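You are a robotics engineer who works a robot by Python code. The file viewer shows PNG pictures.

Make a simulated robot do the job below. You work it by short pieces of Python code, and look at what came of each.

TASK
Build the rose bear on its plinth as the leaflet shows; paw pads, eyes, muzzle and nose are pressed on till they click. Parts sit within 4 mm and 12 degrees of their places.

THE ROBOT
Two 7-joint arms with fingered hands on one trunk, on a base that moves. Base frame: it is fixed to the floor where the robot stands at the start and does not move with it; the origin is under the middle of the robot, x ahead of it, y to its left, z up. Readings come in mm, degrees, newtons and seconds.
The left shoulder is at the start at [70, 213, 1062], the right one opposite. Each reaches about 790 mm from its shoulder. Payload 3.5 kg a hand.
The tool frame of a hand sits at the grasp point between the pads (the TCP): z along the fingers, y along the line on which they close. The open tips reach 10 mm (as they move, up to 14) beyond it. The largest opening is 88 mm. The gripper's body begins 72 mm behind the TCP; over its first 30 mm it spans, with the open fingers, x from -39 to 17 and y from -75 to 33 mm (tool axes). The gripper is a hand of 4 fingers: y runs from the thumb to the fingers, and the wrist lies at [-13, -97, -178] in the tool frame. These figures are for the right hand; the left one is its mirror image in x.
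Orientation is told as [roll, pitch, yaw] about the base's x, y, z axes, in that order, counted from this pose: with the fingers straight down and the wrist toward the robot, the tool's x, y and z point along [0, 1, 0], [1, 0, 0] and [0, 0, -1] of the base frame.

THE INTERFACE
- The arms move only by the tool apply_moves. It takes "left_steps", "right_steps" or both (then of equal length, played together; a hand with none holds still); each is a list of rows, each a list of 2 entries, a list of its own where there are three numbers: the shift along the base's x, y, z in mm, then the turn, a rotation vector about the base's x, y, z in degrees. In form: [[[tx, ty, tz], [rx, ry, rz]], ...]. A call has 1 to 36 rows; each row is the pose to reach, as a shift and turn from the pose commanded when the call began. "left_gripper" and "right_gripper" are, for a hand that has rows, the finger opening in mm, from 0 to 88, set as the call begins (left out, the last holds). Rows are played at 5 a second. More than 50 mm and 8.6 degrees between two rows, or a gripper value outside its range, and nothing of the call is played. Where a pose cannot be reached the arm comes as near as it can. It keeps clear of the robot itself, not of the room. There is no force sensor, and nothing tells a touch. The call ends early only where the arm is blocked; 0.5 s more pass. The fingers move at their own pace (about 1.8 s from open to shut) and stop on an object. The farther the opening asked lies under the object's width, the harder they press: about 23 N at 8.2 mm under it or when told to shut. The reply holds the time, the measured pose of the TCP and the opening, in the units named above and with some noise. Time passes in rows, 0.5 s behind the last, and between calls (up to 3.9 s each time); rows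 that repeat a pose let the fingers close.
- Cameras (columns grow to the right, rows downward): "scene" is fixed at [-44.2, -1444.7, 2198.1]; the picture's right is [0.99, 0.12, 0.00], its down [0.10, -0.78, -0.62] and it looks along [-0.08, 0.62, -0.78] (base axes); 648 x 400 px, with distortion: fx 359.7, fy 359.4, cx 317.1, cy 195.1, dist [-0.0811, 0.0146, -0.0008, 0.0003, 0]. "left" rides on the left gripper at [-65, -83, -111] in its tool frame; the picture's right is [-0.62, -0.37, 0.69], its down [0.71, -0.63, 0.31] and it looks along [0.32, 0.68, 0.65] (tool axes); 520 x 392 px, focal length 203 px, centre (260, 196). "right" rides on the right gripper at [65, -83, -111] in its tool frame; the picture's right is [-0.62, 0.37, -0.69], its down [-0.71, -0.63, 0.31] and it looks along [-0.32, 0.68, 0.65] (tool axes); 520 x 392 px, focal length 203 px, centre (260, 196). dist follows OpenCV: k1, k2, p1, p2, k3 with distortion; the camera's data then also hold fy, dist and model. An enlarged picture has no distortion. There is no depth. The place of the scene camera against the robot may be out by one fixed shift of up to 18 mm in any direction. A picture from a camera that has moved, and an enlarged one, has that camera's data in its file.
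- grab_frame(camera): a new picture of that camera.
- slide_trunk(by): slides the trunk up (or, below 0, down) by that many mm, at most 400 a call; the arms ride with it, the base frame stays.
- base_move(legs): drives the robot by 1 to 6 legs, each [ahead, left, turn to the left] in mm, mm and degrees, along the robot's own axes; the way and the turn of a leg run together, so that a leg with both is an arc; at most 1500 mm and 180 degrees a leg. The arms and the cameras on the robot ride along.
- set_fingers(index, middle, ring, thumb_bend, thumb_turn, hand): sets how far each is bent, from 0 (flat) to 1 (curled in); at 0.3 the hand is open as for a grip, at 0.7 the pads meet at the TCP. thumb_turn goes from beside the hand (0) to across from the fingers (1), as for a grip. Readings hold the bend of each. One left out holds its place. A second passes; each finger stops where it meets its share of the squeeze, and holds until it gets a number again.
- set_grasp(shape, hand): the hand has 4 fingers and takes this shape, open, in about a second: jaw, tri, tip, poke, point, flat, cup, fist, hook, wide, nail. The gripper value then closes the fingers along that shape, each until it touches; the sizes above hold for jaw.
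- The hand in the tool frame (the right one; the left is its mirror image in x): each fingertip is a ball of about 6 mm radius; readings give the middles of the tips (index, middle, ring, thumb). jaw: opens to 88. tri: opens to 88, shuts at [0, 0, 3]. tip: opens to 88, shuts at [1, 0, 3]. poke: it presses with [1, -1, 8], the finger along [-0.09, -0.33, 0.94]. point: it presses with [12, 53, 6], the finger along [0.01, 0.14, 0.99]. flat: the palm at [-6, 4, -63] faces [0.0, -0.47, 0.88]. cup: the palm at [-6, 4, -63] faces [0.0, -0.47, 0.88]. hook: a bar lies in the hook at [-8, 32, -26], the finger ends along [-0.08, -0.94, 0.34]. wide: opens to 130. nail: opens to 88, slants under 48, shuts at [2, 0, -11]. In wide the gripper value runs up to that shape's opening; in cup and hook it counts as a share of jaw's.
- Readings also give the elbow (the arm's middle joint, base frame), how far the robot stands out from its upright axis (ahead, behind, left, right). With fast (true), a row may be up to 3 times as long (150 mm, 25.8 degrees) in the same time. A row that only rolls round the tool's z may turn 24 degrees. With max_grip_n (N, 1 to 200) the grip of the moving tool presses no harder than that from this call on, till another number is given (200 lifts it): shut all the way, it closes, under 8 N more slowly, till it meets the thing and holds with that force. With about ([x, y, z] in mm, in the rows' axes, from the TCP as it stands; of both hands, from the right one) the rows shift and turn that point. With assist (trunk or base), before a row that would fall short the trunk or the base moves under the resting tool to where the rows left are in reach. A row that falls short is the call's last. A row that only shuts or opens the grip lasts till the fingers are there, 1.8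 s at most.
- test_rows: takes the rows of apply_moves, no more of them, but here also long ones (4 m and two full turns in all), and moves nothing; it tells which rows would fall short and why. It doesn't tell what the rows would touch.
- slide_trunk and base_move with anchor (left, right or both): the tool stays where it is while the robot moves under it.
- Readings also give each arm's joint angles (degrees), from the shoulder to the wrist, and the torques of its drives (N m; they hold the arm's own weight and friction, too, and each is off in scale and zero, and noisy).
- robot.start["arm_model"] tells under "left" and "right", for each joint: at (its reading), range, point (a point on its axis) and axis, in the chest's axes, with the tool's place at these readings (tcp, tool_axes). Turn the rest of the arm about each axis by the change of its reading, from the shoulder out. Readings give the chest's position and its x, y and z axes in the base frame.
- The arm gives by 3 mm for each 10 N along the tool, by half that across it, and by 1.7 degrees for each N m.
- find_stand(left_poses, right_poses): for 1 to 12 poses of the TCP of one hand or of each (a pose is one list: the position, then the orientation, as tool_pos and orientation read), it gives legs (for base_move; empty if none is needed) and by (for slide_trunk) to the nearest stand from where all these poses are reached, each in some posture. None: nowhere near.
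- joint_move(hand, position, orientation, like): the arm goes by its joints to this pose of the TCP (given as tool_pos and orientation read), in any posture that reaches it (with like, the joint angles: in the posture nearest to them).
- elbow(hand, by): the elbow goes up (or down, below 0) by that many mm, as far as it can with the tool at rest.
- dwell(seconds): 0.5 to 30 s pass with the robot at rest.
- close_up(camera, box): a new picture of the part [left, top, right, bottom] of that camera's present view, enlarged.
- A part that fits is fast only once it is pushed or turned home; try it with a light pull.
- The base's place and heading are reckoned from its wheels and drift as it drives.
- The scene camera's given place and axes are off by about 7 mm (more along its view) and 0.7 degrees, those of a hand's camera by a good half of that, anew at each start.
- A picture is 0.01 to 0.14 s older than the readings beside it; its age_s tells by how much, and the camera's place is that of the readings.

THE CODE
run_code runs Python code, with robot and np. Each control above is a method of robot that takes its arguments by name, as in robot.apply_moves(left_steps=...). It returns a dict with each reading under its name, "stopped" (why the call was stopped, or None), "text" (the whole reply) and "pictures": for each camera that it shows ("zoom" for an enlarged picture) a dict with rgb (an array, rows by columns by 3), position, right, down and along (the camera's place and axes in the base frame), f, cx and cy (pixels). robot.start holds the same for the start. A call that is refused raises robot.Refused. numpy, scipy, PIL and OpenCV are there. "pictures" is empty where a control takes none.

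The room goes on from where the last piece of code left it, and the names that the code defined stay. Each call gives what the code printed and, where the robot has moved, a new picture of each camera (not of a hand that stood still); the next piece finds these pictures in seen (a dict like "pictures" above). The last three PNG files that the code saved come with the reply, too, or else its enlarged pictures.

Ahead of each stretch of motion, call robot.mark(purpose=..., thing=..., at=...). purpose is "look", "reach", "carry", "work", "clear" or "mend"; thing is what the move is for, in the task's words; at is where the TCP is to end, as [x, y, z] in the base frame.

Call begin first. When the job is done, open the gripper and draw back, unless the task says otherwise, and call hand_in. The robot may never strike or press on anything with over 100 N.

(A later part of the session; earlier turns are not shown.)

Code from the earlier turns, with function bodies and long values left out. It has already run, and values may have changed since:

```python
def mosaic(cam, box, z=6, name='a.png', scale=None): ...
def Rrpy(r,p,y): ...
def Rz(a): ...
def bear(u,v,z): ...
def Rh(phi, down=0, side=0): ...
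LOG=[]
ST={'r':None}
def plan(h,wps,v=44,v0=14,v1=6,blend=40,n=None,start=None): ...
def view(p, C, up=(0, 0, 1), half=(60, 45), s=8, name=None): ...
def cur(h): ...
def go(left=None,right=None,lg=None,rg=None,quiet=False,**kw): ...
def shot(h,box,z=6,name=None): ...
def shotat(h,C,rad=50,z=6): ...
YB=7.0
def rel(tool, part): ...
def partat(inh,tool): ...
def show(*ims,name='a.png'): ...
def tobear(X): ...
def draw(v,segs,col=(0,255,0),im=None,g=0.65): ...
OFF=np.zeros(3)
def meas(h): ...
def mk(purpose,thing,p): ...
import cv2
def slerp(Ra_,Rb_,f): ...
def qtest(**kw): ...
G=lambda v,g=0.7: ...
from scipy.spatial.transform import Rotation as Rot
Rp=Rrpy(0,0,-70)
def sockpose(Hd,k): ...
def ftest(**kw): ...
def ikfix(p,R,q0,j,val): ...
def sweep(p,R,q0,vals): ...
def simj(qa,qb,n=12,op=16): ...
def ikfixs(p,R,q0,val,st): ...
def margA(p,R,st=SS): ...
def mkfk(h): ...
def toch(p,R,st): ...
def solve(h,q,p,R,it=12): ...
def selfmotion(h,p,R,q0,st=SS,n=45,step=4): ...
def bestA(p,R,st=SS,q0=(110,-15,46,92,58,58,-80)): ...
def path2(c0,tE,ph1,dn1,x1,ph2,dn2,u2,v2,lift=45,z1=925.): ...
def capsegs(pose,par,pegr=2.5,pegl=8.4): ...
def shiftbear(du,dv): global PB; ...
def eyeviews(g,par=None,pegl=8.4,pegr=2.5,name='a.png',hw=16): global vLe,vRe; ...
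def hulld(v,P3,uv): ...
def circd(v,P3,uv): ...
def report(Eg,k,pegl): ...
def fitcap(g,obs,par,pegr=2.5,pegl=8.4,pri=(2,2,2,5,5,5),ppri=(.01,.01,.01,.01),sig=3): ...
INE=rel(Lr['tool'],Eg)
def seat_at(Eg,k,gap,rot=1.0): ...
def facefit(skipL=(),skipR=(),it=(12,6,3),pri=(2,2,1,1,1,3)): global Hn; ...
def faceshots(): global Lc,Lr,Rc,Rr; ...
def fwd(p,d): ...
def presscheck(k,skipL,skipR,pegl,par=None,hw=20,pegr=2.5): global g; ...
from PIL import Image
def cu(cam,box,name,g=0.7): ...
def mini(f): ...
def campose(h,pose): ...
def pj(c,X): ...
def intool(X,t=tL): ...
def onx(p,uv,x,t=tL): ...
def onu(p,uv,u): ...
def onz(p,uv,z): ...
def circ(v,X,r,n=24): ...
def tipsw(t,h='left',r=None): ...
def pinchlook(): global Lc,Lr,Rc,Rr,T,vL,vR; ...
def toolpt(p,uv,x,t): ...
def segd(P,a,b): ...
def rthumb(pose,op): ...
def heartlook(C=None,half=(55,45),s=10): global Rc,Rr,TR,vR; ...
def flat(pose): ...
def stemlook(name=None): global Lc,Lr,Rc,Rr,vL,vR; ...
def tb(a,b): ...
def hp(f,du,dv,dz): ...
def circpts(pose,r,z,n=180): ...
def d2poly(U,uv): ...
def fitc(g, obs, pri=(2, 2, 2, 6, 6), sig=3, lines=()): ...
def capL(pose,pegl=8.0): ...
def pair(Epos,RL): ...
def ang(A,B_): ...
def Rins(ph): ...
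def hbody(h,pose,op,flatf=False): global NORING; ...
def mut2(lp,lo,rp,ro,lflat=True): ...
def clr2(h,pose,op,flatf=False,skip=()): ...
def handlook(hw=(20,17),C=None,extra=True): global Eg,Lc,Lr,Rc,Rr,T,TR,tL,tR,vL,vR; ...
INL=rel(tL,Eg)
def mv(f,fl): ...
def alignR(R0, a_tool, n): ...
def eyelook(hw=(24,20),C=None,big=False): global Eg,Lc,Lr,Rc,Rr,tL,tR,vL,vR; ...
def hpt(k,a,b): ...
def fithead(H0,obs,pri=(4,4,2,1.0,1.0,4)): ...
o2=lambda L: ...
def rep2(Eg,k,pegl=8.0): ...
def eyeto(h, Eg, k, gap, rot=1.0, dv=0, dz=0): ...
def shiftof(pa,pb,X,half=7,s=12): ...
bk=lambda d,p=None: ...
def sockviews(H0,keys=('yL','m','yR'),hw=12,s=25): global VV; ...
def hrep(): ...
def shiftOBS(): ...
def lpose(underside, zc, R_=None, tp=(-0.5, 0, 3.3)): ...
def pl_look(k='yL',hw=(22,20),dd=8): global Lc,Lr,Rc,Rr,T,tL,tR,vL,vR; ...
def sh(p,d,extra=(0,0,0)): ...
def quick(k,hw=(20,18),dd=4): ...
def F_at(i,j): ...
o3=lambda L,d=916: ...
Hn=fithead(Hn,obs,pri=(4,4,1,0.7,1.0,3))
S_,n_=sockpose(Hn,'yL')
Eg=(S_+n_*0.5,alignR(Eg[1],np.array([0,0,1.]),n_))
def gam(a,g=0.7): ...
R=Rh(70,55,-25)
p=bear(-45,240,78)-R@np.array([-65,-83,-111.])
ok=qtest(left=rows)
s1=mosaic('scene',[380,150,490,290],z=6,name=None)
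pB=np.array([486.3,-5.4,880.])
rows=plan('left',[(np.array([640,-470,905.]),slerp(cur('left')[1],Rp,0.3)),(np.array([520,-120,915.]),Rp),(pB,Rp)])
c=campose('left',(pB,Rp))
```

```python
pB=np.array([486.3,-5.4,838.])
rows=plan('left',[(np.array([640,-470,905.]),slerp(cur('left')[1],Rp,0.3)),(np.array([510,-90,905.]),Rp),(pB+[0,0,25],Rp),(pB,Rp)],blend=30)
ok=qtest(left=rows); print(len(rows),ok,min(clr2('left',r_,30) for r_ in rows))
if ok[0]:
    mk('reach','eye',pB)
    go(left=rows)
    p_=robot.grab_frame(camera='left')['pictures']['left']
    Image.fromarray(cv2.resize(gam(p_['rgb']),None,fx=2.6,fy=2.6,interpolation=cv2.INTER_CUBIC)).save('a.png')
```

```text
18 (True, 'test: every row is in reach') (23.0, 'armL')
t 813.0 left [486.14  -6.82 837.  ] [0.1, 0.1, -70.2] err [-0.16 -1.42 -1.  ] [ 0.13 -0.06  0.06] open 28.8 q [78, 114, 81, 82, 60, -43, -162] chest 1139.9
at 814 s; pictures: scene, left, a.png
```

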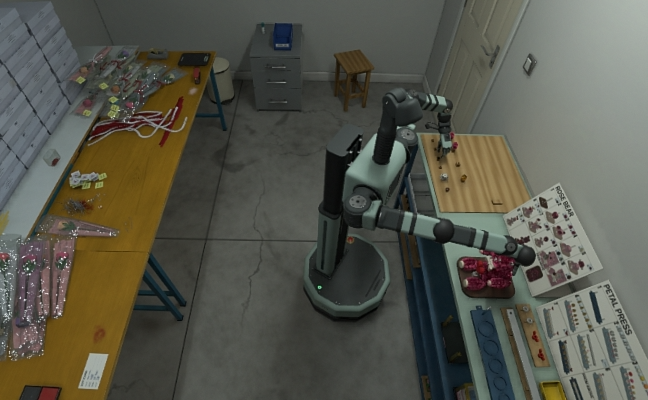

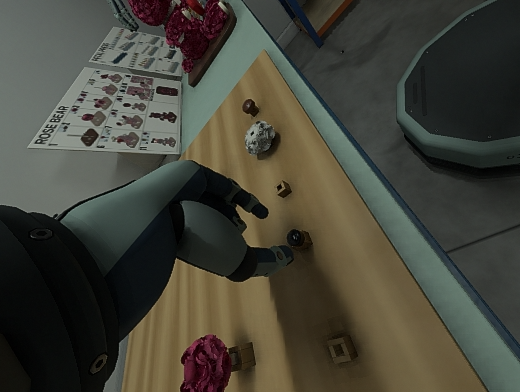

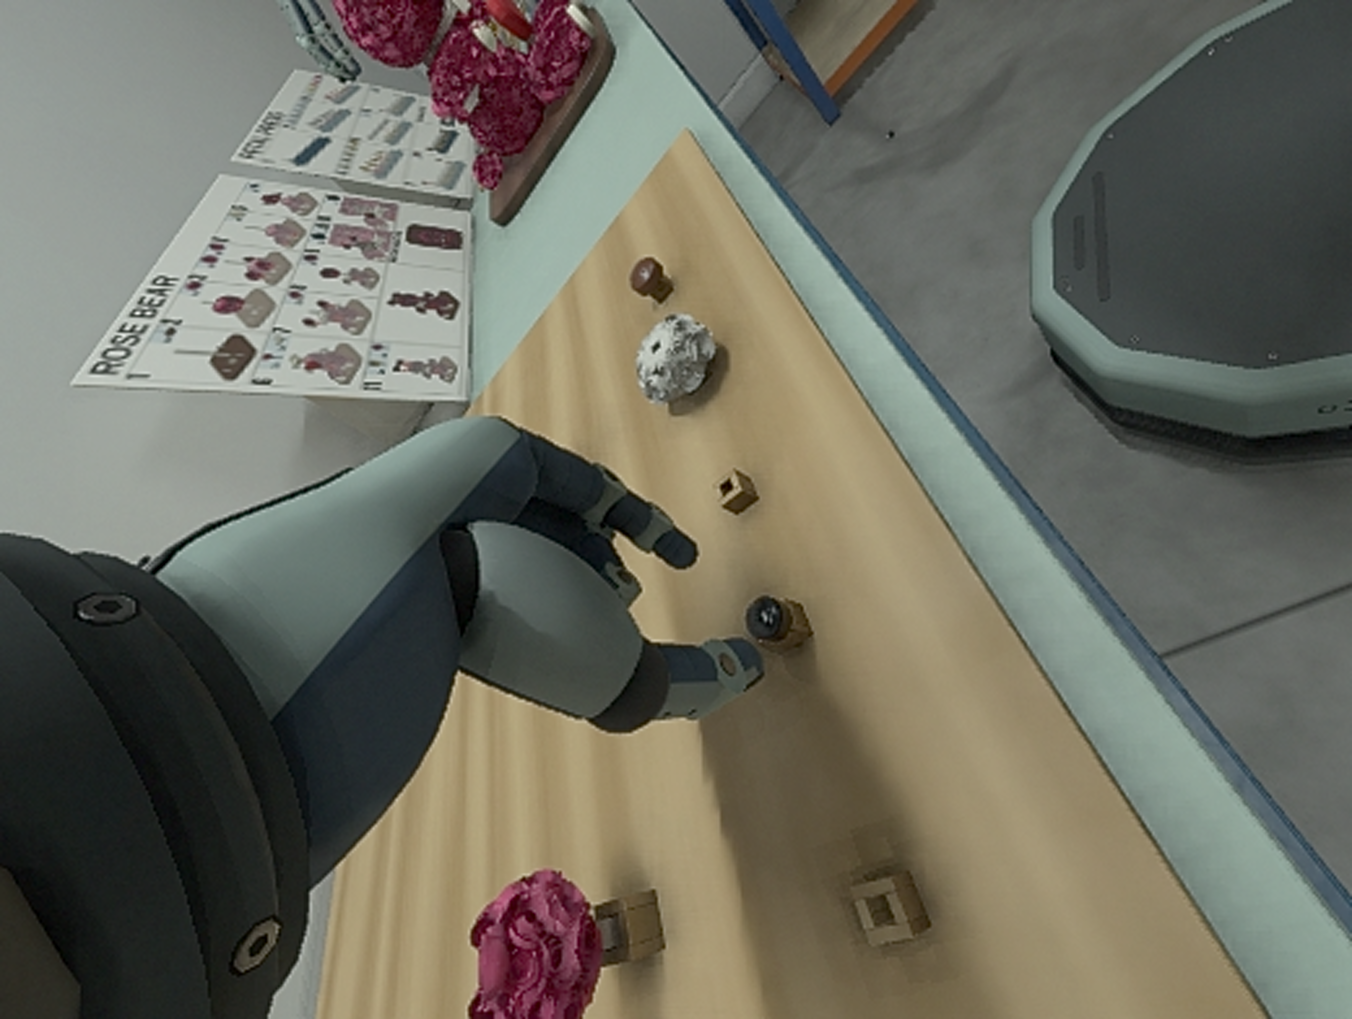

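```python
ZF=shot('left',[299,19,386,84],z=6)
Image.fromarray(cv2.resize(gam(ZF['rgb'],0.55),None,fx=2.4,fy=2.4,interpolation=cv2.INTER_CUBIC)).save('a.png')
print(ZF['rgb'].shape,ZF['position'])
```

```text
(392, 520, 3) [394.86  51.47 950.06]
at 816 s; pictures: a.png
```

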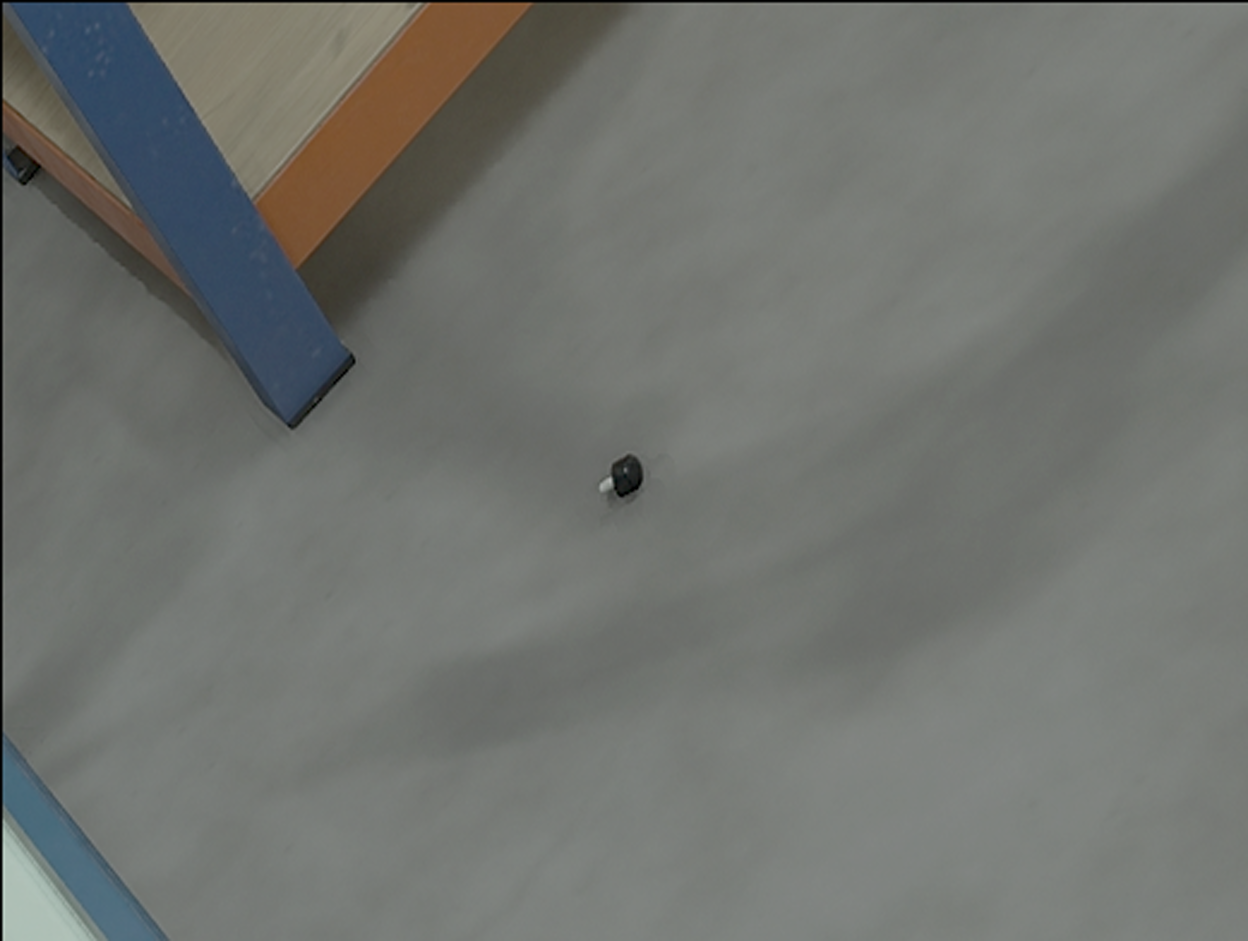

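```python
def onfloor(p,uv,z=0):
    d=p['along']+p['right']*(uv[0]-p['cx'])/p['f']+p['down']*(uv[1]-p['cy'])/p['f']
    return p['position']+d*(z-p['position'][2])/d[2]
print('eye',onfloor(ZF,(627/2.4,475/2.4),7.4),'peg',onfloor(ZF,(603/2.4,488/2.4),7.4),'rack foot',onfloor(ZF,(292/2.4,428/2.4)),onfloor(ZF,(354/2.4,360/2.4)),onfloor(ZF,(25/2.4,183/2.4)))
robot.dwell(seconds=1.0)
ZF2=shot('left',[299,19,386,84],z=6)
show(gam(ZF['rgb'],0.55),gam(ZF2['rgb'],0.55),name='a.png')
print({k:v for k,v in ST['r'].items() if k not in('pictures','text')})
print(ST['r']['text'])
```

```text
eye [  309.86 -1336.18     7.4 ] peg [  319.58 -1341.25     7.4 ] rack foot [  407. -1576.     0.] [  369.29 -1580.61     0.  ] [  454.04 -1981.5      0.  ]
{'stopped': None, 'time_s': 813.0, 'left_tool_pos': [488.6, -6.1, 837.0], 'left_orientation': [0.1, 0.1, -70.2], 'left_opening': 28.8, 'left_shape': 'tip', 'left_bend': [0.55, 0.93, 0.95, 0.57, 1.0], 'left_fingertips': [[-0.4, 21.1, 3.2], [7.6, -3.0, -38.6], [21.4, -5.7, -45.7], [0.2, -21.9, 1.6]], 'left_joint angles': [78.5, 113.7, 81.2, 81.6, 60.5, -42.9, -162.1], 'left_joint torques': [0.22, 3.41, 5.84, -0.59, -0.21, -0.44, 0.09], 'left_elbow': [246.2, 17.1, 1154.8], 'right_tool_pos': [694.8, -718.3, 963.9], 'right_orientation': [-11.9, -0.2, 52.8], 'right_opening': 78.6, 'right_shape': 'jaw', 'right_bend': [0.32, 0.3, 0.3, 0.35, 0.97], 'right_fingertips': [[5.9, 48.2, 1.9], [-8.7, 49.7, 3.3], [-23.0, 49.7, 0.0], [-0.3, -50.0, 1.5]], 'right_joint angles': [98.5, -8.7, 41.9, 18.1, 15.8, -55.8, -90.1], 'right_joint torques': [26.04, 0.34, 1.18, -3.42, -0.79, 0.09, 0.11], 'right_elbow': [325.7, -728.6, 1160.8], "left joints allow a turn about the tool's z of": [10.0, -130.0], 'trunk travel left (down, up)': [-703.0, 137.0], 'robot x, y, heading':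 [62.3, -439.8, -24.5], 'stands out': [732.0, 265.0, 713.0, 271.0], 'chest position': [63.9, -443.7, 1139.9], 'chest axes': [[0.9094, -0.416, -0.0025], [0.416, 0.9094, -0.0023], [0.0032, 0.001, 1.0]]}
time_s: 813.0
left_tool_pos: [488.6, -6.1, 837.0]
left_orientation: [0.1, 0.1, -70.2]
left_opening: 28.8
left_shape: tip
left_bend: [0.55, 0.93, 0.95, 0.57, 1.0]
left_fingertips: [[-0.4, 21.1, 3.2], [7.6, -3.0, -38.6], [21.4, -5.7, -45.7], [0.2, -21.9, 1.6]]
left_joint angles: [78.5, 113.7, 81.2, 81.6, 60.5, -42.9, -162.1]
left_joint torques: [0.22, 3.41, 5.84, -0.59, -0.21, -0.44, 0.09]
left_elbow: [246.2, 17.1, 1154.8]
right_tool_pos: [694.8, -718.3, 963.9]
right_orientation: [-11.9, -0.2, 52.8]
right_opening: 78.6
right_shape: jaw
right_bend: [0.32, 0.3, 0.3, 0.35, 0.97]
right_fingertips: [[5.9, 48.2, 1.9], [-8.7, 49.7, 3.3], [-23.0, 49.7, 0.0], [-0.3, -50.0, 1.5]]
right_joint angles: [98.5, -8.7, 41.9, 18.1, 15.8, -55.8, -90.1]
right_joint torques: [26.04, 0.34, 1.18, -3.42, -0.79, 0.09, 0.11]
right_elbow: [325.7, -728.6, 1160.8]
left joints allow a turn about the tool's z of: [10.0, -130.0]
trunk travel left (down, up): [-703.0, 137.0]
robot x, y, heading: [62.3, -439.8, -24.5]
stands out: [732.0, 265.0, 713.0, 271.0]
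chest position: [63.9, -443.7, 1139.9]
chest axes: [[0.9094, -0.416, -0.0025], [0.416, 0.9094, -0.0023], [0.0032, 0.001, 1.0]]
at 821 s; pictures: scene, a.png
```

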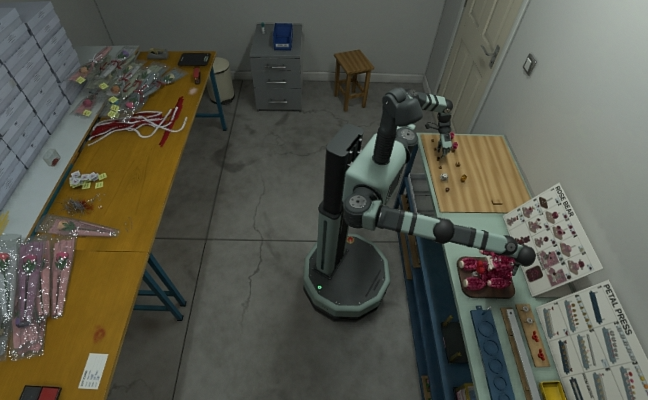

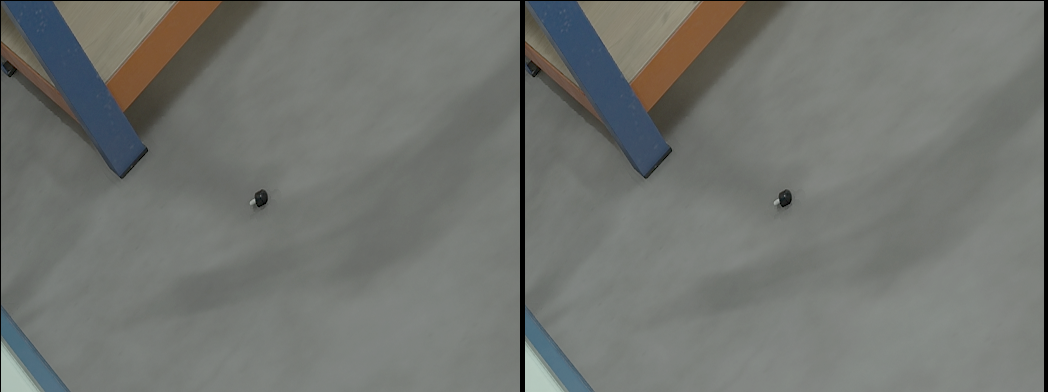

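```python
EYEA=np.array([309.9,-1336.2,7.4])
print('Eg',Eg); print('sock',sockpose(Hn,'yL')); print('INE',INE); print('INL',INL); print('n_',n_,'OFF',OFF)
cl=capL((np.zeros(3),np.eye(3))); print(type(cl),len(cl),[np.round(np.mean(np.array(c_).reshape(-1,3),0),2) for c_ in cl][:8], np.array(cl[0]).shape)
Lr=shotat('left',np.array([486.3,-5.4,803.]),rad=35)
vE=view(Lr,np.array([486.3,-5.4,802.]),half=(24,22),s=22)
show(G(vE),name='a.png')
print(Lr['position'],meas('left'))
```

```text
Eg (array([ 613.08, -665.89,  974.15]), array([[ 0.01, -0.01, -1.  ],
       [-1.  , -0.07, -0.01],
       [-0.07,  1.  , -0.01]]))
sock (array([ 613.58, -665.88,  974.15]), array([-1.  , -0.01, -0.01]))
INE (array([-0.36,  1.1 ,  6.7 ]), array([[ 0.95,  0.32, -0.02],
       [ 0.32, -0.95,  0.02],
       [-0.01, -0.03, -1.  ]]))
INL (array([-4.68,  1.38,  3.73]), array([[ 0.  ,  1.  , -0.02],
       [-0.05,  0.02,  1.  ],
       [ 1.  ,  0.  ,  0.05]]))
n_ [-1.   -0.01 -0.01] OFF [-2.48 -2.97  0.26]
<class 'list'> 144 [array([7.23, 0.95, 0.  ]), array([6.74, 2.79, 0.  ]), array([5.79, 4.44, 0.  ]), array([4.44, 5.79, 0.  ]), array([2.79, 6.74, 0.  ]), array([0.95, 7.23, 0.  ]), array([-0.95,  7.23,  0.  ]), array([-2.79,  6.74,  0.  ])] (2, 3)
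[394.86  51.47 950.06] (array([486.14,  -6.82, 837.  ]), array([[ 0.94,  0.34,  0.  ],
       [ 0.34, -0.94,  0.  ],
       [ 0.  , -0.  , -1.  ]]))
at 823 s; pictures: a.png
```

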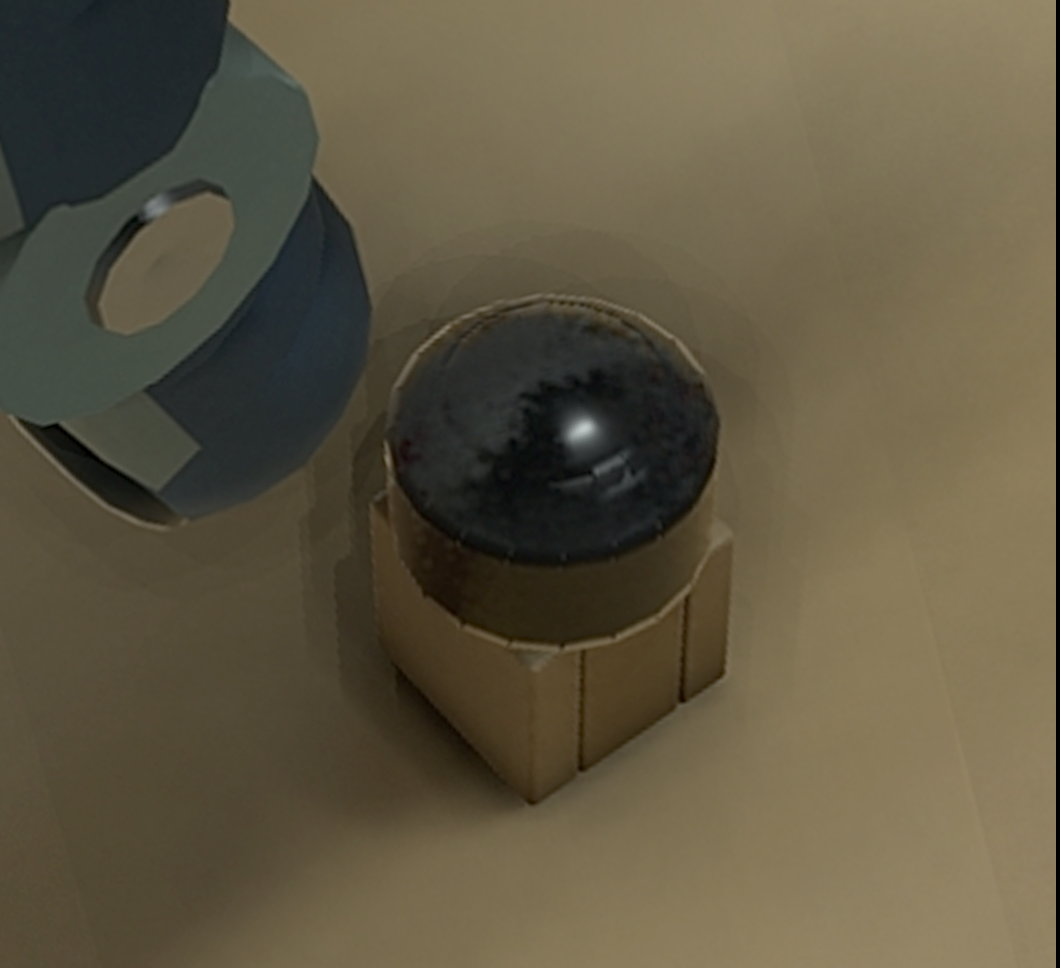

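```python
from scipy.optimize import least_squares
def proj1(c,X):
    d=np.asarray(X)-c['position']; z=d@c['along']; return np.stack([c['cx']+c['f']*(d@c['right'])/z,c['cy']+c['f']*(d@c['down'])/z],-1)
th=np.linspace(0,2*np.pi,720)
def circ3(c,r,R=np.eye(3)): return np.asarray(c)+(np.stack([np.cos(th),np.sin(th),0*th],1)*r)@R.T
obs0=[(556,645),(466,627),(637,629),(694,580),(411,585)]
obs1=[(556,563),(463,541),(662,530),(718,428),(390,440),(697,487),(410,497)]
def res(x,z0):
    out=[]
    for ob,dz in ((obs0,0),(obs1,6.6)):
        pts=proj1(vE,circ3([x[0],x[1],z0+dz],7.36))
        out+=[np.min(np.linalg.norm(pts-o,axis=1)) for o in ob]
    return np.array(out)
for z0 in (799.0,799.6,800.2):
    s=least_squares(res,[486.5,-6],args=(z0,),diff_step=1e-4); print(z0,s.x,np.round(s.fun,1))
s=least_squares(res,[486.5,-6],args=(799.6,),diff_step=1e-4)
EB=np.array([*s.x,799.6])
show(draw(vE,capL((EB,np.eye(3)))),name='a.png')
```

```text
799.0 [486.11  -6.56] [2.2 0.4 1.6 2.1 3.6 0.4 1.  0.5 1.6 1.8 4.  0.2]
799.6 [485.78  -6.34] [2.1 0.5 1.7 1.9 3.4 0.2 0.9 0.4 1.  2.5 4.  0.5]
800.2 [485.45  -6.13] [2.1 0.1 1.7 1.6 3.  0.5 0.5 0.8 0.6 3.1 4.1 0.7]
at 823 s; pictures: a.png
```

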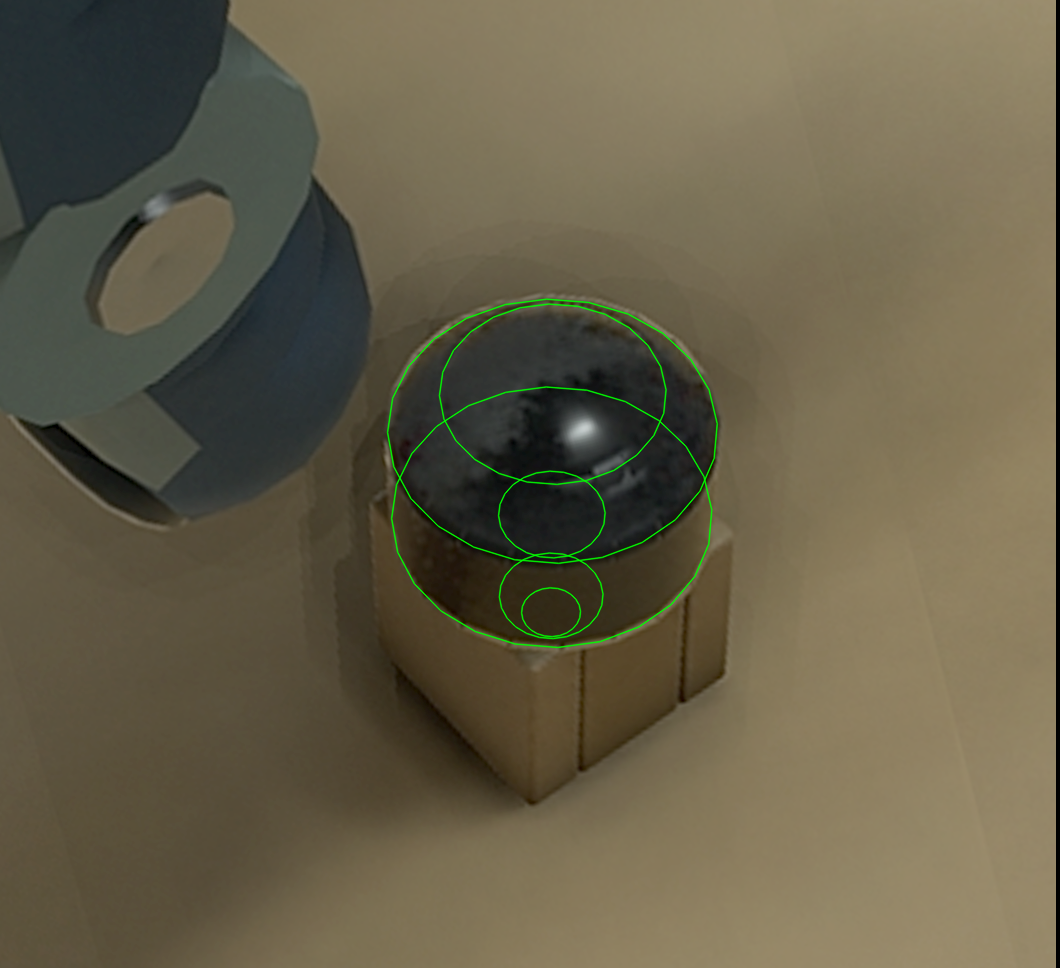

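```python
want=EB-Rp@np.array([-0.4,1.1,10.3])
tg=cur('left')[0]+(want-meas('left')[0])
print(want,tg)
mk('reach','eye',want)
go(left=plan('left',[(tg,Rp)],v=14,v0=10,v1=4),lg=26)
Lr=shotat('left',EB+[0,0,5],rad=35)
vE=view(Lr,EB+[0,0,5],half=(26,22),s=20)
tL=meas('left'); tp_=tipsw(tL)
print(np.round(ST['r']['left_fingertips'],1), (EB-tL[0])@tL[1])
show(draw(vE,capL((EB,np.eye(3)))+circ(vE,tp_[0],6)+circ(vE,tp_[3],6)),name='a.png')
```

```text
[485.78  -5.17 809.9 ] [485.94  -3.75 810.9 ]
t 824.5 left [484.73  -5.03 811.7 ] [0.1, 0.1, -70.2] err [-1.21 -1.28  0.8 ] [ 0.13 -0.06  0.06] open 24.7 q [80, 112, 74, 80, 55, -43, -162] chest 1139.9
[[ -0.1  18.9   4. ]
 [  7.5  -2.8 -39.8]
 [ 21.4  -5.7 -45.7]
 [ -0.6 -19.6   2.2]] [ 0.52  1.62 12.1 ]
at 826 s; pictures: scene, left, a.png
```

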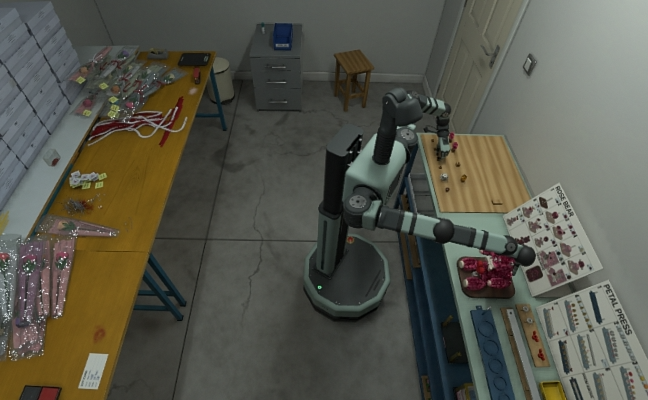

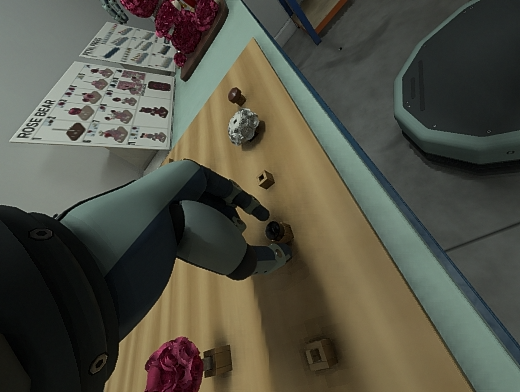

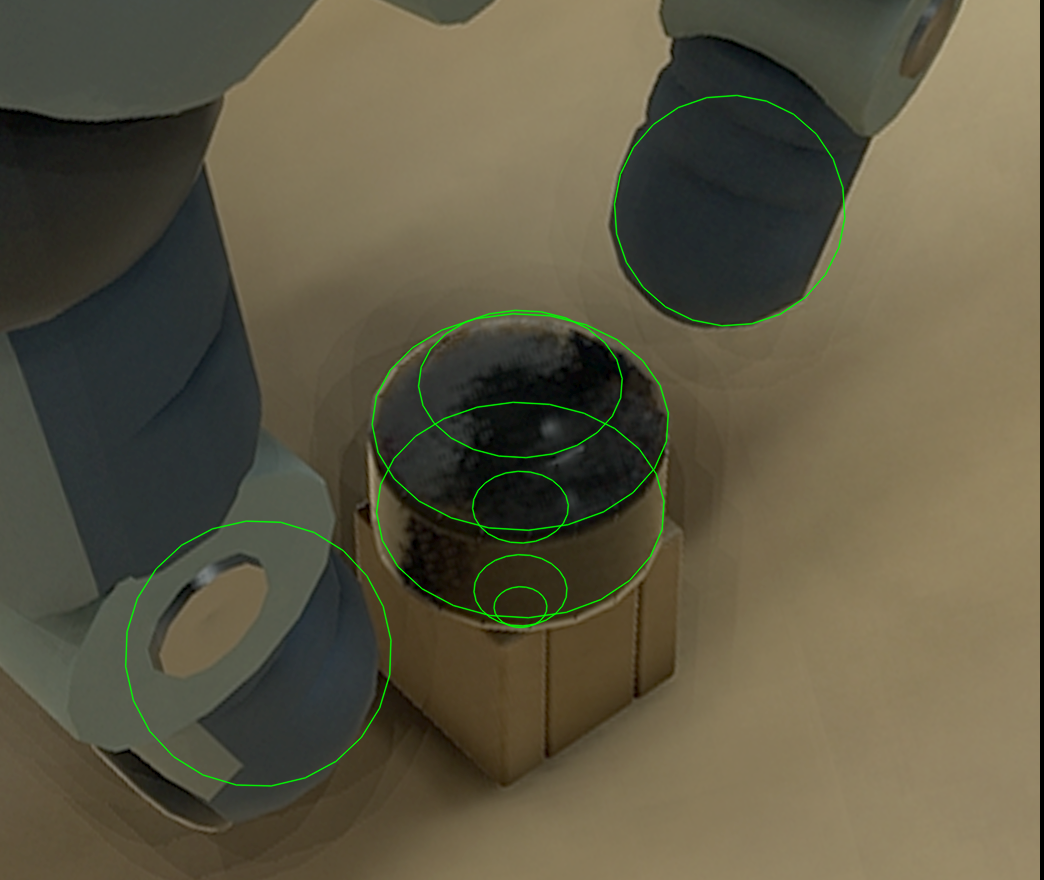

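```python
tg=cur('left')[0]+Rp@np.array([0.6,0,2.1])
go(left=[(tg,Rp)],quiet=True)
print(meas('left')[0],(EB-meas('left')[0])@meas('left')[1])
go(left=[(tg,Rp)],lg=0,max_grip_n=9)
Lr=shotat('left',EB+[0,0,5],rad=35)
vE=view(Lr,EB+[0,0,5],half=(26,22),s=20)
tL=meas('left'); tp_=tipsw(tL)
print(np.round(ST['r']['left_fingertips'],1), (EB-tL[0])@tL[1])
show(draw(vE,capL((EB,np.eye(3)))+circ(vE,tp_[0],6)+circ(vE,tp_[3],6)),name='a.png')
```

```text
[487.02  -3.52 809.4 ] [-2.15  2.25  9.79]
t 830.0 left [486.84  -5.92 809.1 ] [0.1, 0.0, -70.3] err [ 0.33 -2.37  0.3 ] [ 0.03 -0.09 -0.04] open 7.7 q [81, 112, 73, 79, 54, -44, -162] chest 1139.9
[[ -0.8   9.1   3.5]
 [  7.2  -3.5 -44.3]
 [ 21.5  -6.  -50.1]
 [ -0.1 -11.7   1.8]] [-1.15  0.04  9.5 ]
at 831 s; pictures: scene, left, a.png
```

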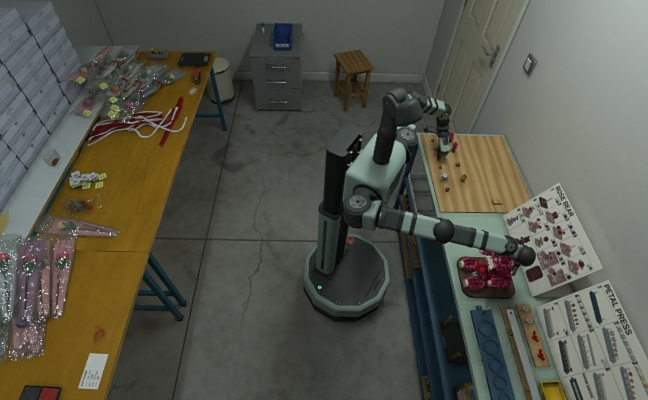

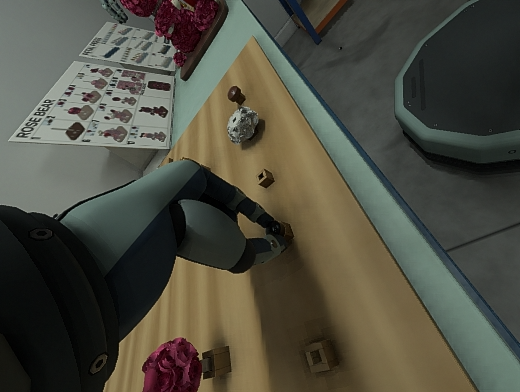

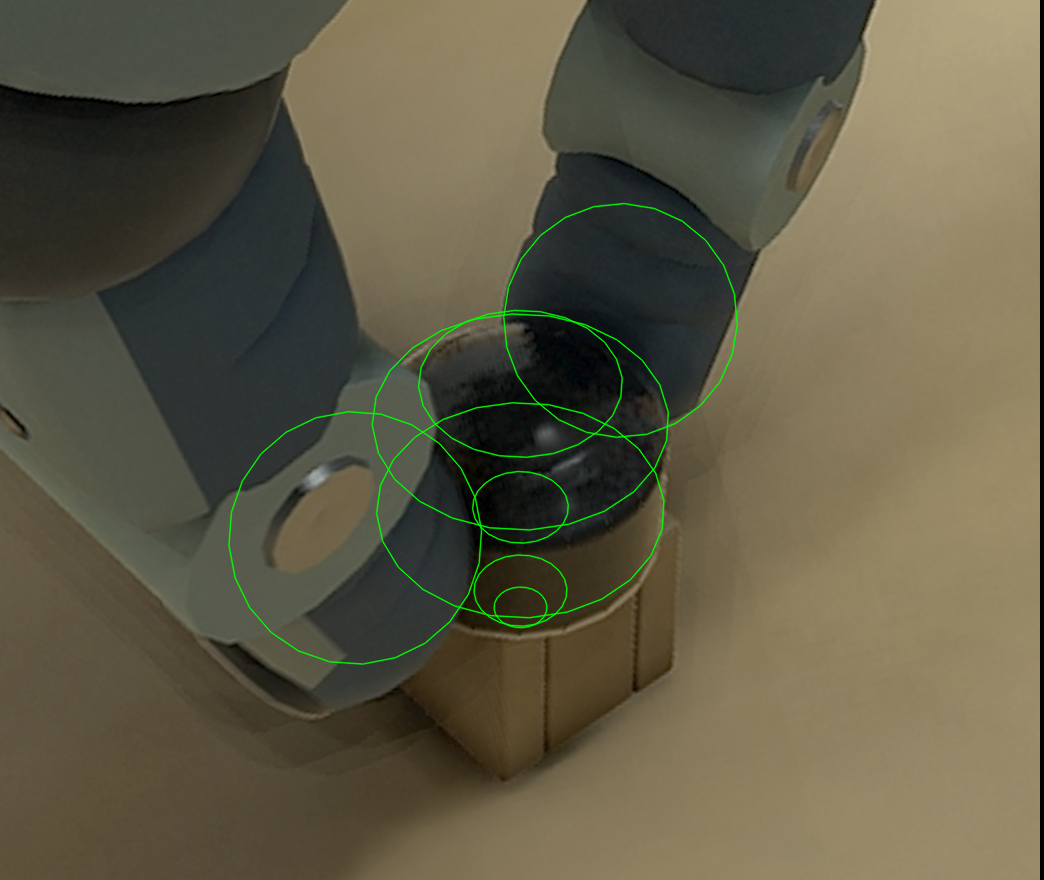

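```python
print(type(LOG[-1]), len(LOG))
for r in LOG:
    try:
        if r.get('left_shape')=='tip' and r['left_opening']<17:
            ft=np.array(r['left_fingertips']); print(r['time_s'],r['left_opening'],r['left_tool_pos'],ft[0],ft[3])
    except Exception as e: print(e); break
```

```text
<class 'dict'> 214
426.3 0.0 [573.5, -669.4, 972.6] [ -3.5 -11.4  -2.7] [ 5.2  5.6 -1.9]
467.1 16.0 [589.7, -667.8, 973.6] [-0.4 12.7  2.7] [  0.  -14.1   2.2]
478.0 7.3 [593.5, -670.2, 975.2] [-1.8  3.6  1.7] [ 0.3 -6.   1.7]
504.6 7.9 [594.5, -670.8, 975.3] [-1.8  3.6  1.7] [ 0.5 -7.4  0.4]
527.0 8.3 [595.6, -670.4, 974.8] [-2.1  3.   2.4] [ 1.2 -7.9  1.5]
529.1 5.4 [590.8, -669.2, 975.8] [-0.6  5.7  3. ] [ 0.1 -9.2  2.9]
551.6 2.1 [590.9, -669.1, 975.8] [-0.3  6.7  2.9] [ 0.4 -7.5  2.4]
577.0 9.4 [600.2, -668.6, 974.1] [-0.3 12.2  4.3] [  0.5 -11.4   2.6]
586.3 8.2 [597.9, -670.6, 974.4] [-0.3 12.2  4.3] [ -1.5 -11.4   2.7]
604.7 10.8 [602.8, -667.7, 975.3] [-0.4 11.1  3.8] [ -0.6 -15.4   3.6]
613.9 9.8 [603.4, -666.8, 975.6] [-1.3  9.8  4.1] [ -1.9 -13.3   1.8]
623.8 11.4 [594.6, -667.3, 974.5] [-1.6  8.2  3.4] [ -1.1 -12.9   1.7]
644.5 9.3 [603.0, -668.8, 976.9] [-2.1  8.2  3.6] [ -1.  -13.8   1.9]
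654.8 16.9 [599.7, -667.8, 976.2] [ 0.2 12.8  2.9] [ -0.7 -15.1   2. ]
661.5 4.3 [594.9, -668.2, 974.8] [-0.8  8.5  1.8] [-0.6 -8.4  2.9]
830.0 7.7 [489.3, -5.2, 809.1] [-0.8  9.1  3.5] [ -0.1 -11.7   1.8]
at 831 s; pictures: none, as the robot has not moved
```

```python
c0=cur('left'); m0=meas('left')
# aim from where the arm really stands, so that it rises straight
mk('carry','eye',c0[0]+[0,0,30])
rows=[(c0[0]+[0,0,dz],Rp) for dz in (4,10,18,28)]
go(left=rows)
tL=meas('left'); Ec=tL[0]+tL[1]@np.array([-1.5,0,9.5])
Lr=shotat('left',Ec+[0,0,2],rad=35)
vE=view(Lr,Ec+[0,0,2],half=(24,22),s=22)
tp_=tipsw(tL)
print(np.round(ST['r']['left_fingertips'],1))
show(G(vE),draw(vE,capL((Ec,np.eye(3)))),name='a.png')
```

```text
t 833.5 left [486.43  -3.92 836.7 ] [0.1, 0.1, -70.2] err [-0.08 -0.37 -0.1 ] [ 0.13 -0.06  0.06] open 7.7 q [78, 114, 81, 81, 60, -44, -162] chest 1139.9
[[ -0.5   9.2   4.1]
 [  6.6  -2.3 -49.9]
 [ 21.6  -3.6 -55.4]
 [ -0.6 -12.9   2.3]]
too large (968, 2120, 3) scaled by 0.9198113207547169
at 835 s; pictures: scene, left, a.png
```

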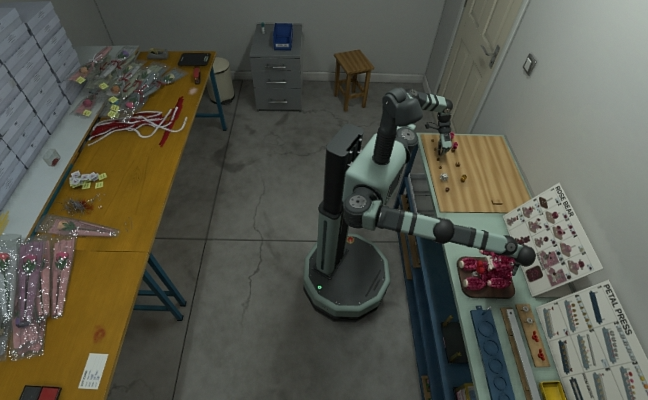

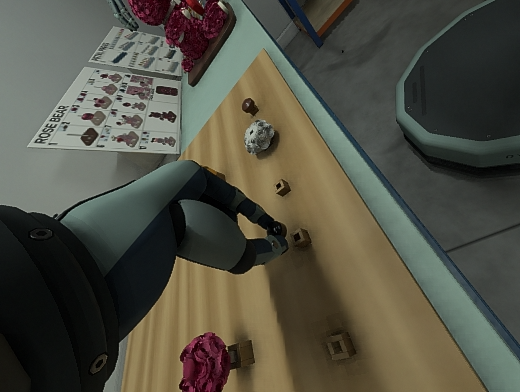

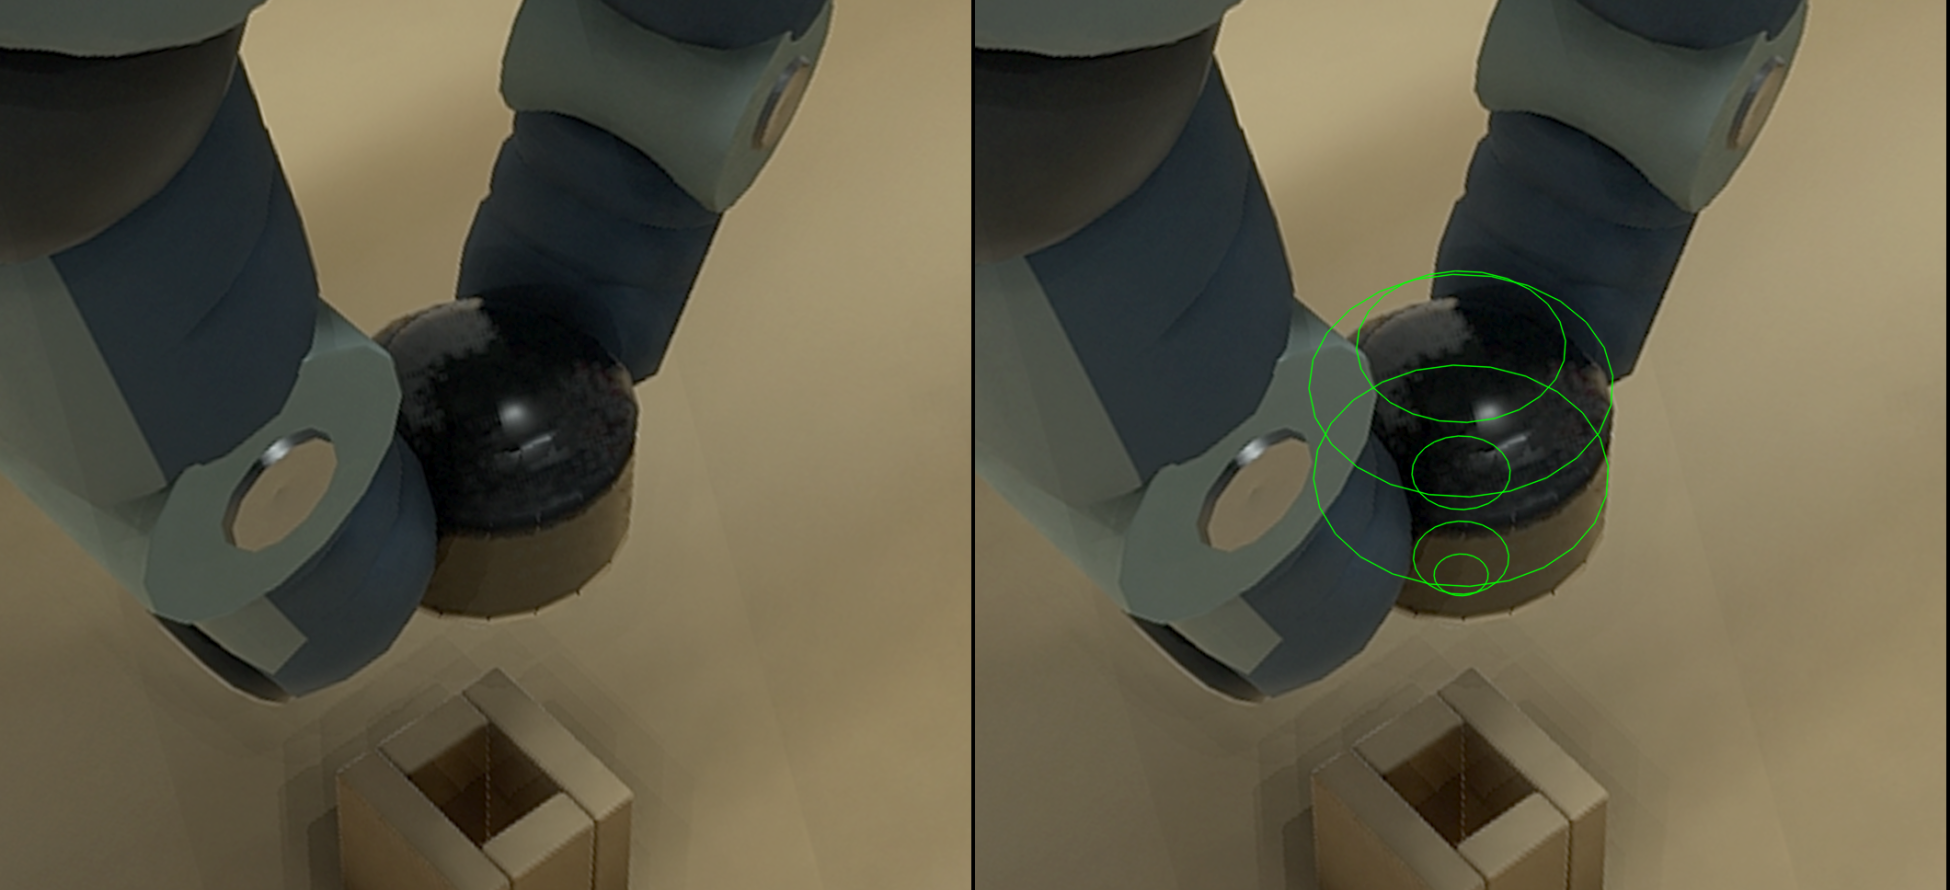

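```python
Lr2=shotat('left',Ec+[0,0,2],rad=35)
vE2=view(Lr2,Ec+[0,0,2],half=(24,22),s=22)
k=1/0.9198
obs0=np.array([(488,618),(538,613),(579,594),(441,615),(615,562)])*k
obs1=np.array([(490,533),(540,526),(583,502),(617,470),(637,412),(445,530),(400,318),(440,301)])*k
def res(x):
    R=Rot.from_rotvec(np.radians([x[3],x[4],0])).as_matrix(); c=Ec+x[:3]
    out=[]
    for ob,dz in ((obs0,0),(obs1,6.6)):
        pts=proj1(vE,circ3(c+R@[0,0,dz],7.36,R))
        out+=[np.min(np.linalg.norm(pts-o,axis=1))/3 for o in ob]
    return np.r_[out,x[:3]/1.2,x[3:]/6]
s=least_squares(res,np.array([-0.5,0.5,-0.5,0.1,0.1]),diff_step=1e-2); print(s.x,np.round(s.fun,1))
Eg=(Ec+s.x[:3],Rot.from_rotvec(np.radians([s.x[3],s.x[4],0])).as_matrix())
INE=rel(tL,Eg); print(INE)
show(draw(vE,capL(Eg)),G(vE2),name='a.png')
```

```text
[-1.51  0.86  0.01 -3.05 -1.11] [ 0.1  1.   0.7  0.7  0.6  0.3  0.5  0.5  0.3  0.1  0.4  0.4  1.1 -1.3  0.7  0.  -0.5 -0.2]
(array([-2.62, -1.33,  9.49]), array([[ 0.94,  0.34,  0.  ],
       [ 0.34, -0.94, -0.06],
       [-0.02,  0.06, -1.  ]]))
too large (968, 2120, 3) scaled by 0.9198113207547169
at 837 s; pictures: a.png
```

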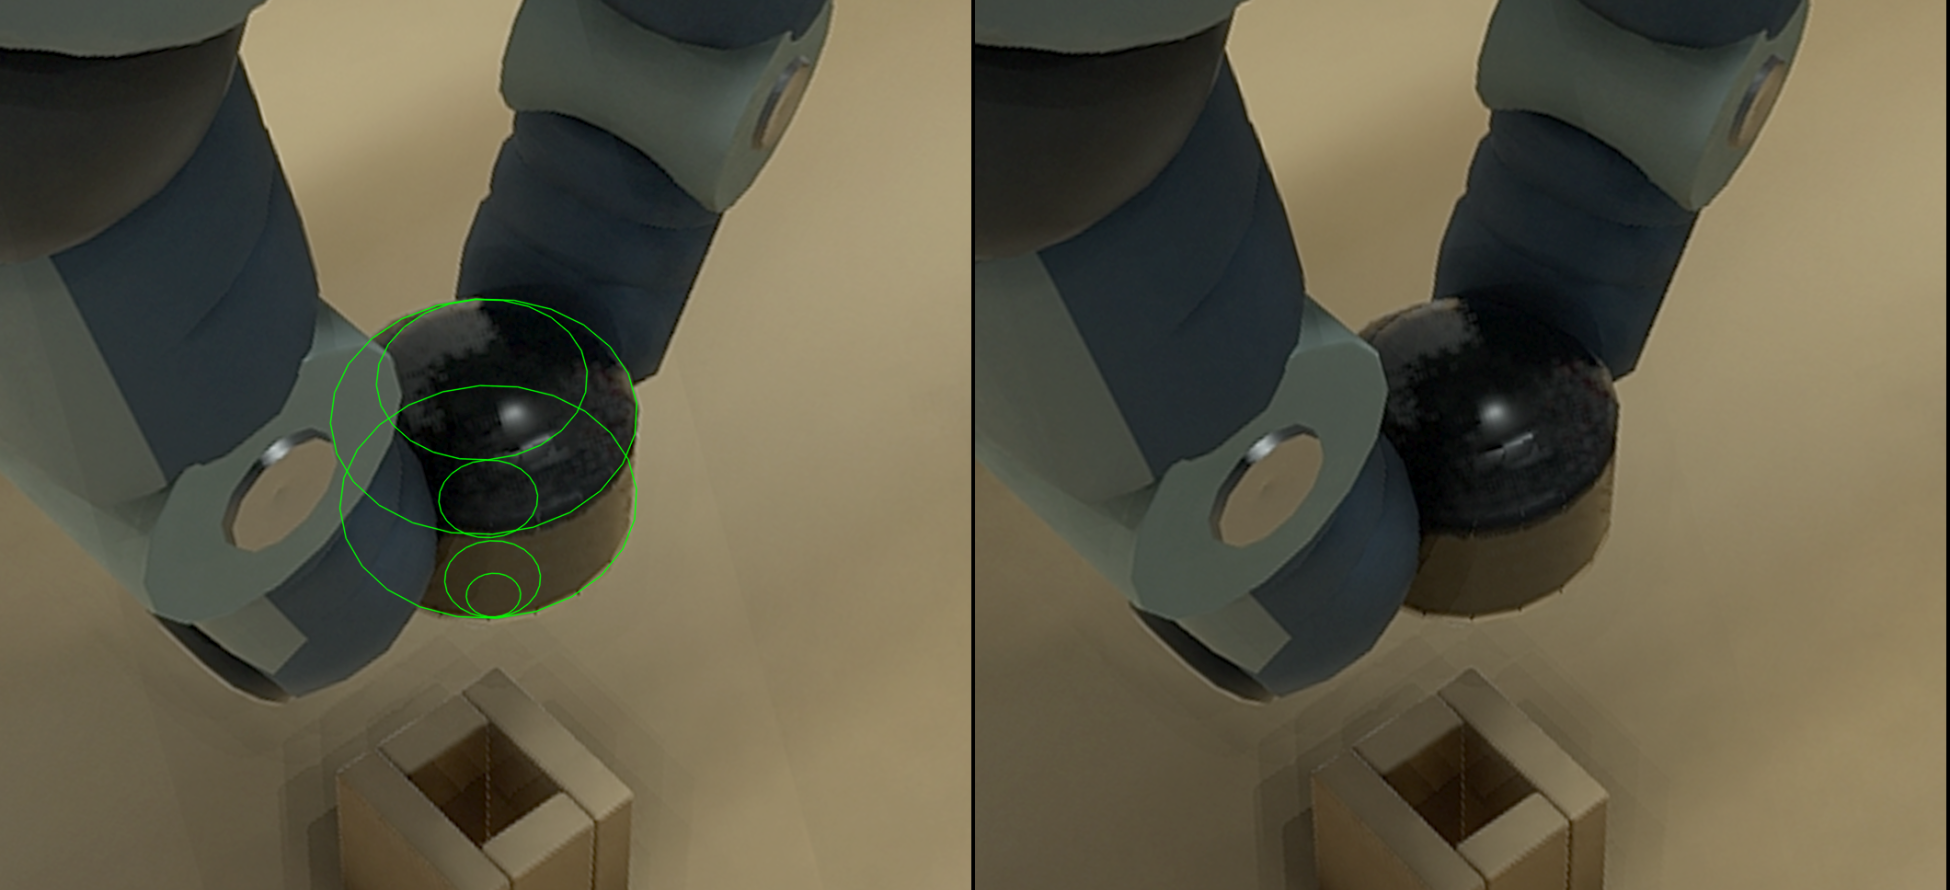

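```python
S_,n_=sockpose(Hn,'yR'); print(tobear(S_),n_@Rz(YB))
def toolforeye(INE,S,n,gap,R0):
    R=alignR(R0,INE[1][:,2],n)
    return (S+n*gap-R@INE[0],R)
tE=toolforeye(INE,S_,n_,17,Rh(88,0))
print(tobear(tE[0]),np.round(Rot.from_matrix(tE[1]@Rh(90,0).T).as_rotvec(degrees=True),1))
wps=path2(cur('left'),tE,77.5,62,640,80,10,-75,80,lift=25)
for w in wps: print(np.round(w[0]),np.round(tobear(w[0])))
rows=plan('left',wps)
print(len(rows),qtest(left=rows),min(clr2('left',r_,10) for r_ in rows[:-2]),min(mut2(r_,10,cur('right'),80,False)[0] for r_ in rows))
```

```text
[-38.04 -19.68 177.89] [-1.    0.08 -0.01]
[-64.51 -19.22 180.39] [-2.  -0.5 -1.5]
[487.  -4. 862.] [-100.  693.   65.]
[ 640. -300.  925.] [ 26. 384. 129.]
[ 568. -612.  977.] [-75.  80. 180.]
[ 571. -686.  977.] [-79.   6. 180.]
[ 578. -710.  977.] [-75. -19. 180.]
[ 588. -710.  977.] [-65. -19. 180.]
22 (True, 'test: every row is in reach') (23.5, 'head') 37.0
at 840 s; pictures: scene
```

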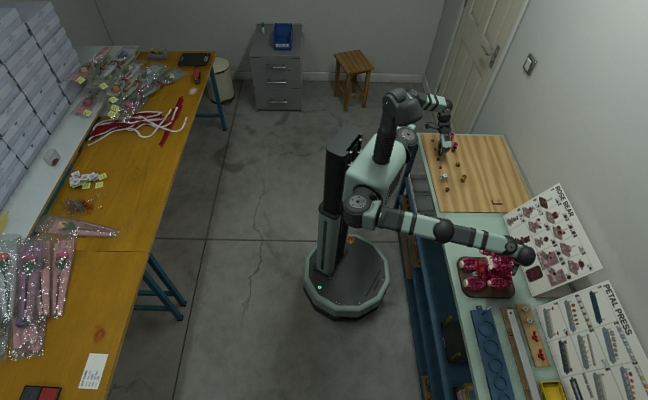

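```python
mk('carry','eye',tE[0])
go(left=rows)
Eg=partat(INE,meas('left'))
out=handlook(hw=(26,20),C=(Eg[0]+S_)/2)
print(type(out), ST['r']['left_fingertips'])
```

```text
t 847.3 left [ 587.09 -711.96  977.4 ] [90.3, -2.1, -86.5] err [-0.44 -2.15  0.52] [-0.09  0.04 -0.04] open 9.1 q [100, 1, 43, 99, -30, 86, -161] chest 1139.4
reg right 180 d [-0.46  1.27 -0.13  0.01  0.04  0.2 ] rms 0.08 true-cmd [-3.17  1.39 -0.82] [0.33 0.01 0.02]
reg left 120 d [ 0.37  1.91 -0.9   0.1  -0.01  0.06] rms 0.07 true-cmd [-0.23  0.41 -1.25] [0.03 0.03 0.  ]
<class 'NoneType'> [[-0.5, 9.2, 4.1], [8.2, -1.8, -46.7], [20.7, -4.6, -52.6], [-1.0, -12.0, 2.1]]
at 872 s; pictures: scene, left, a.png, b.png
```

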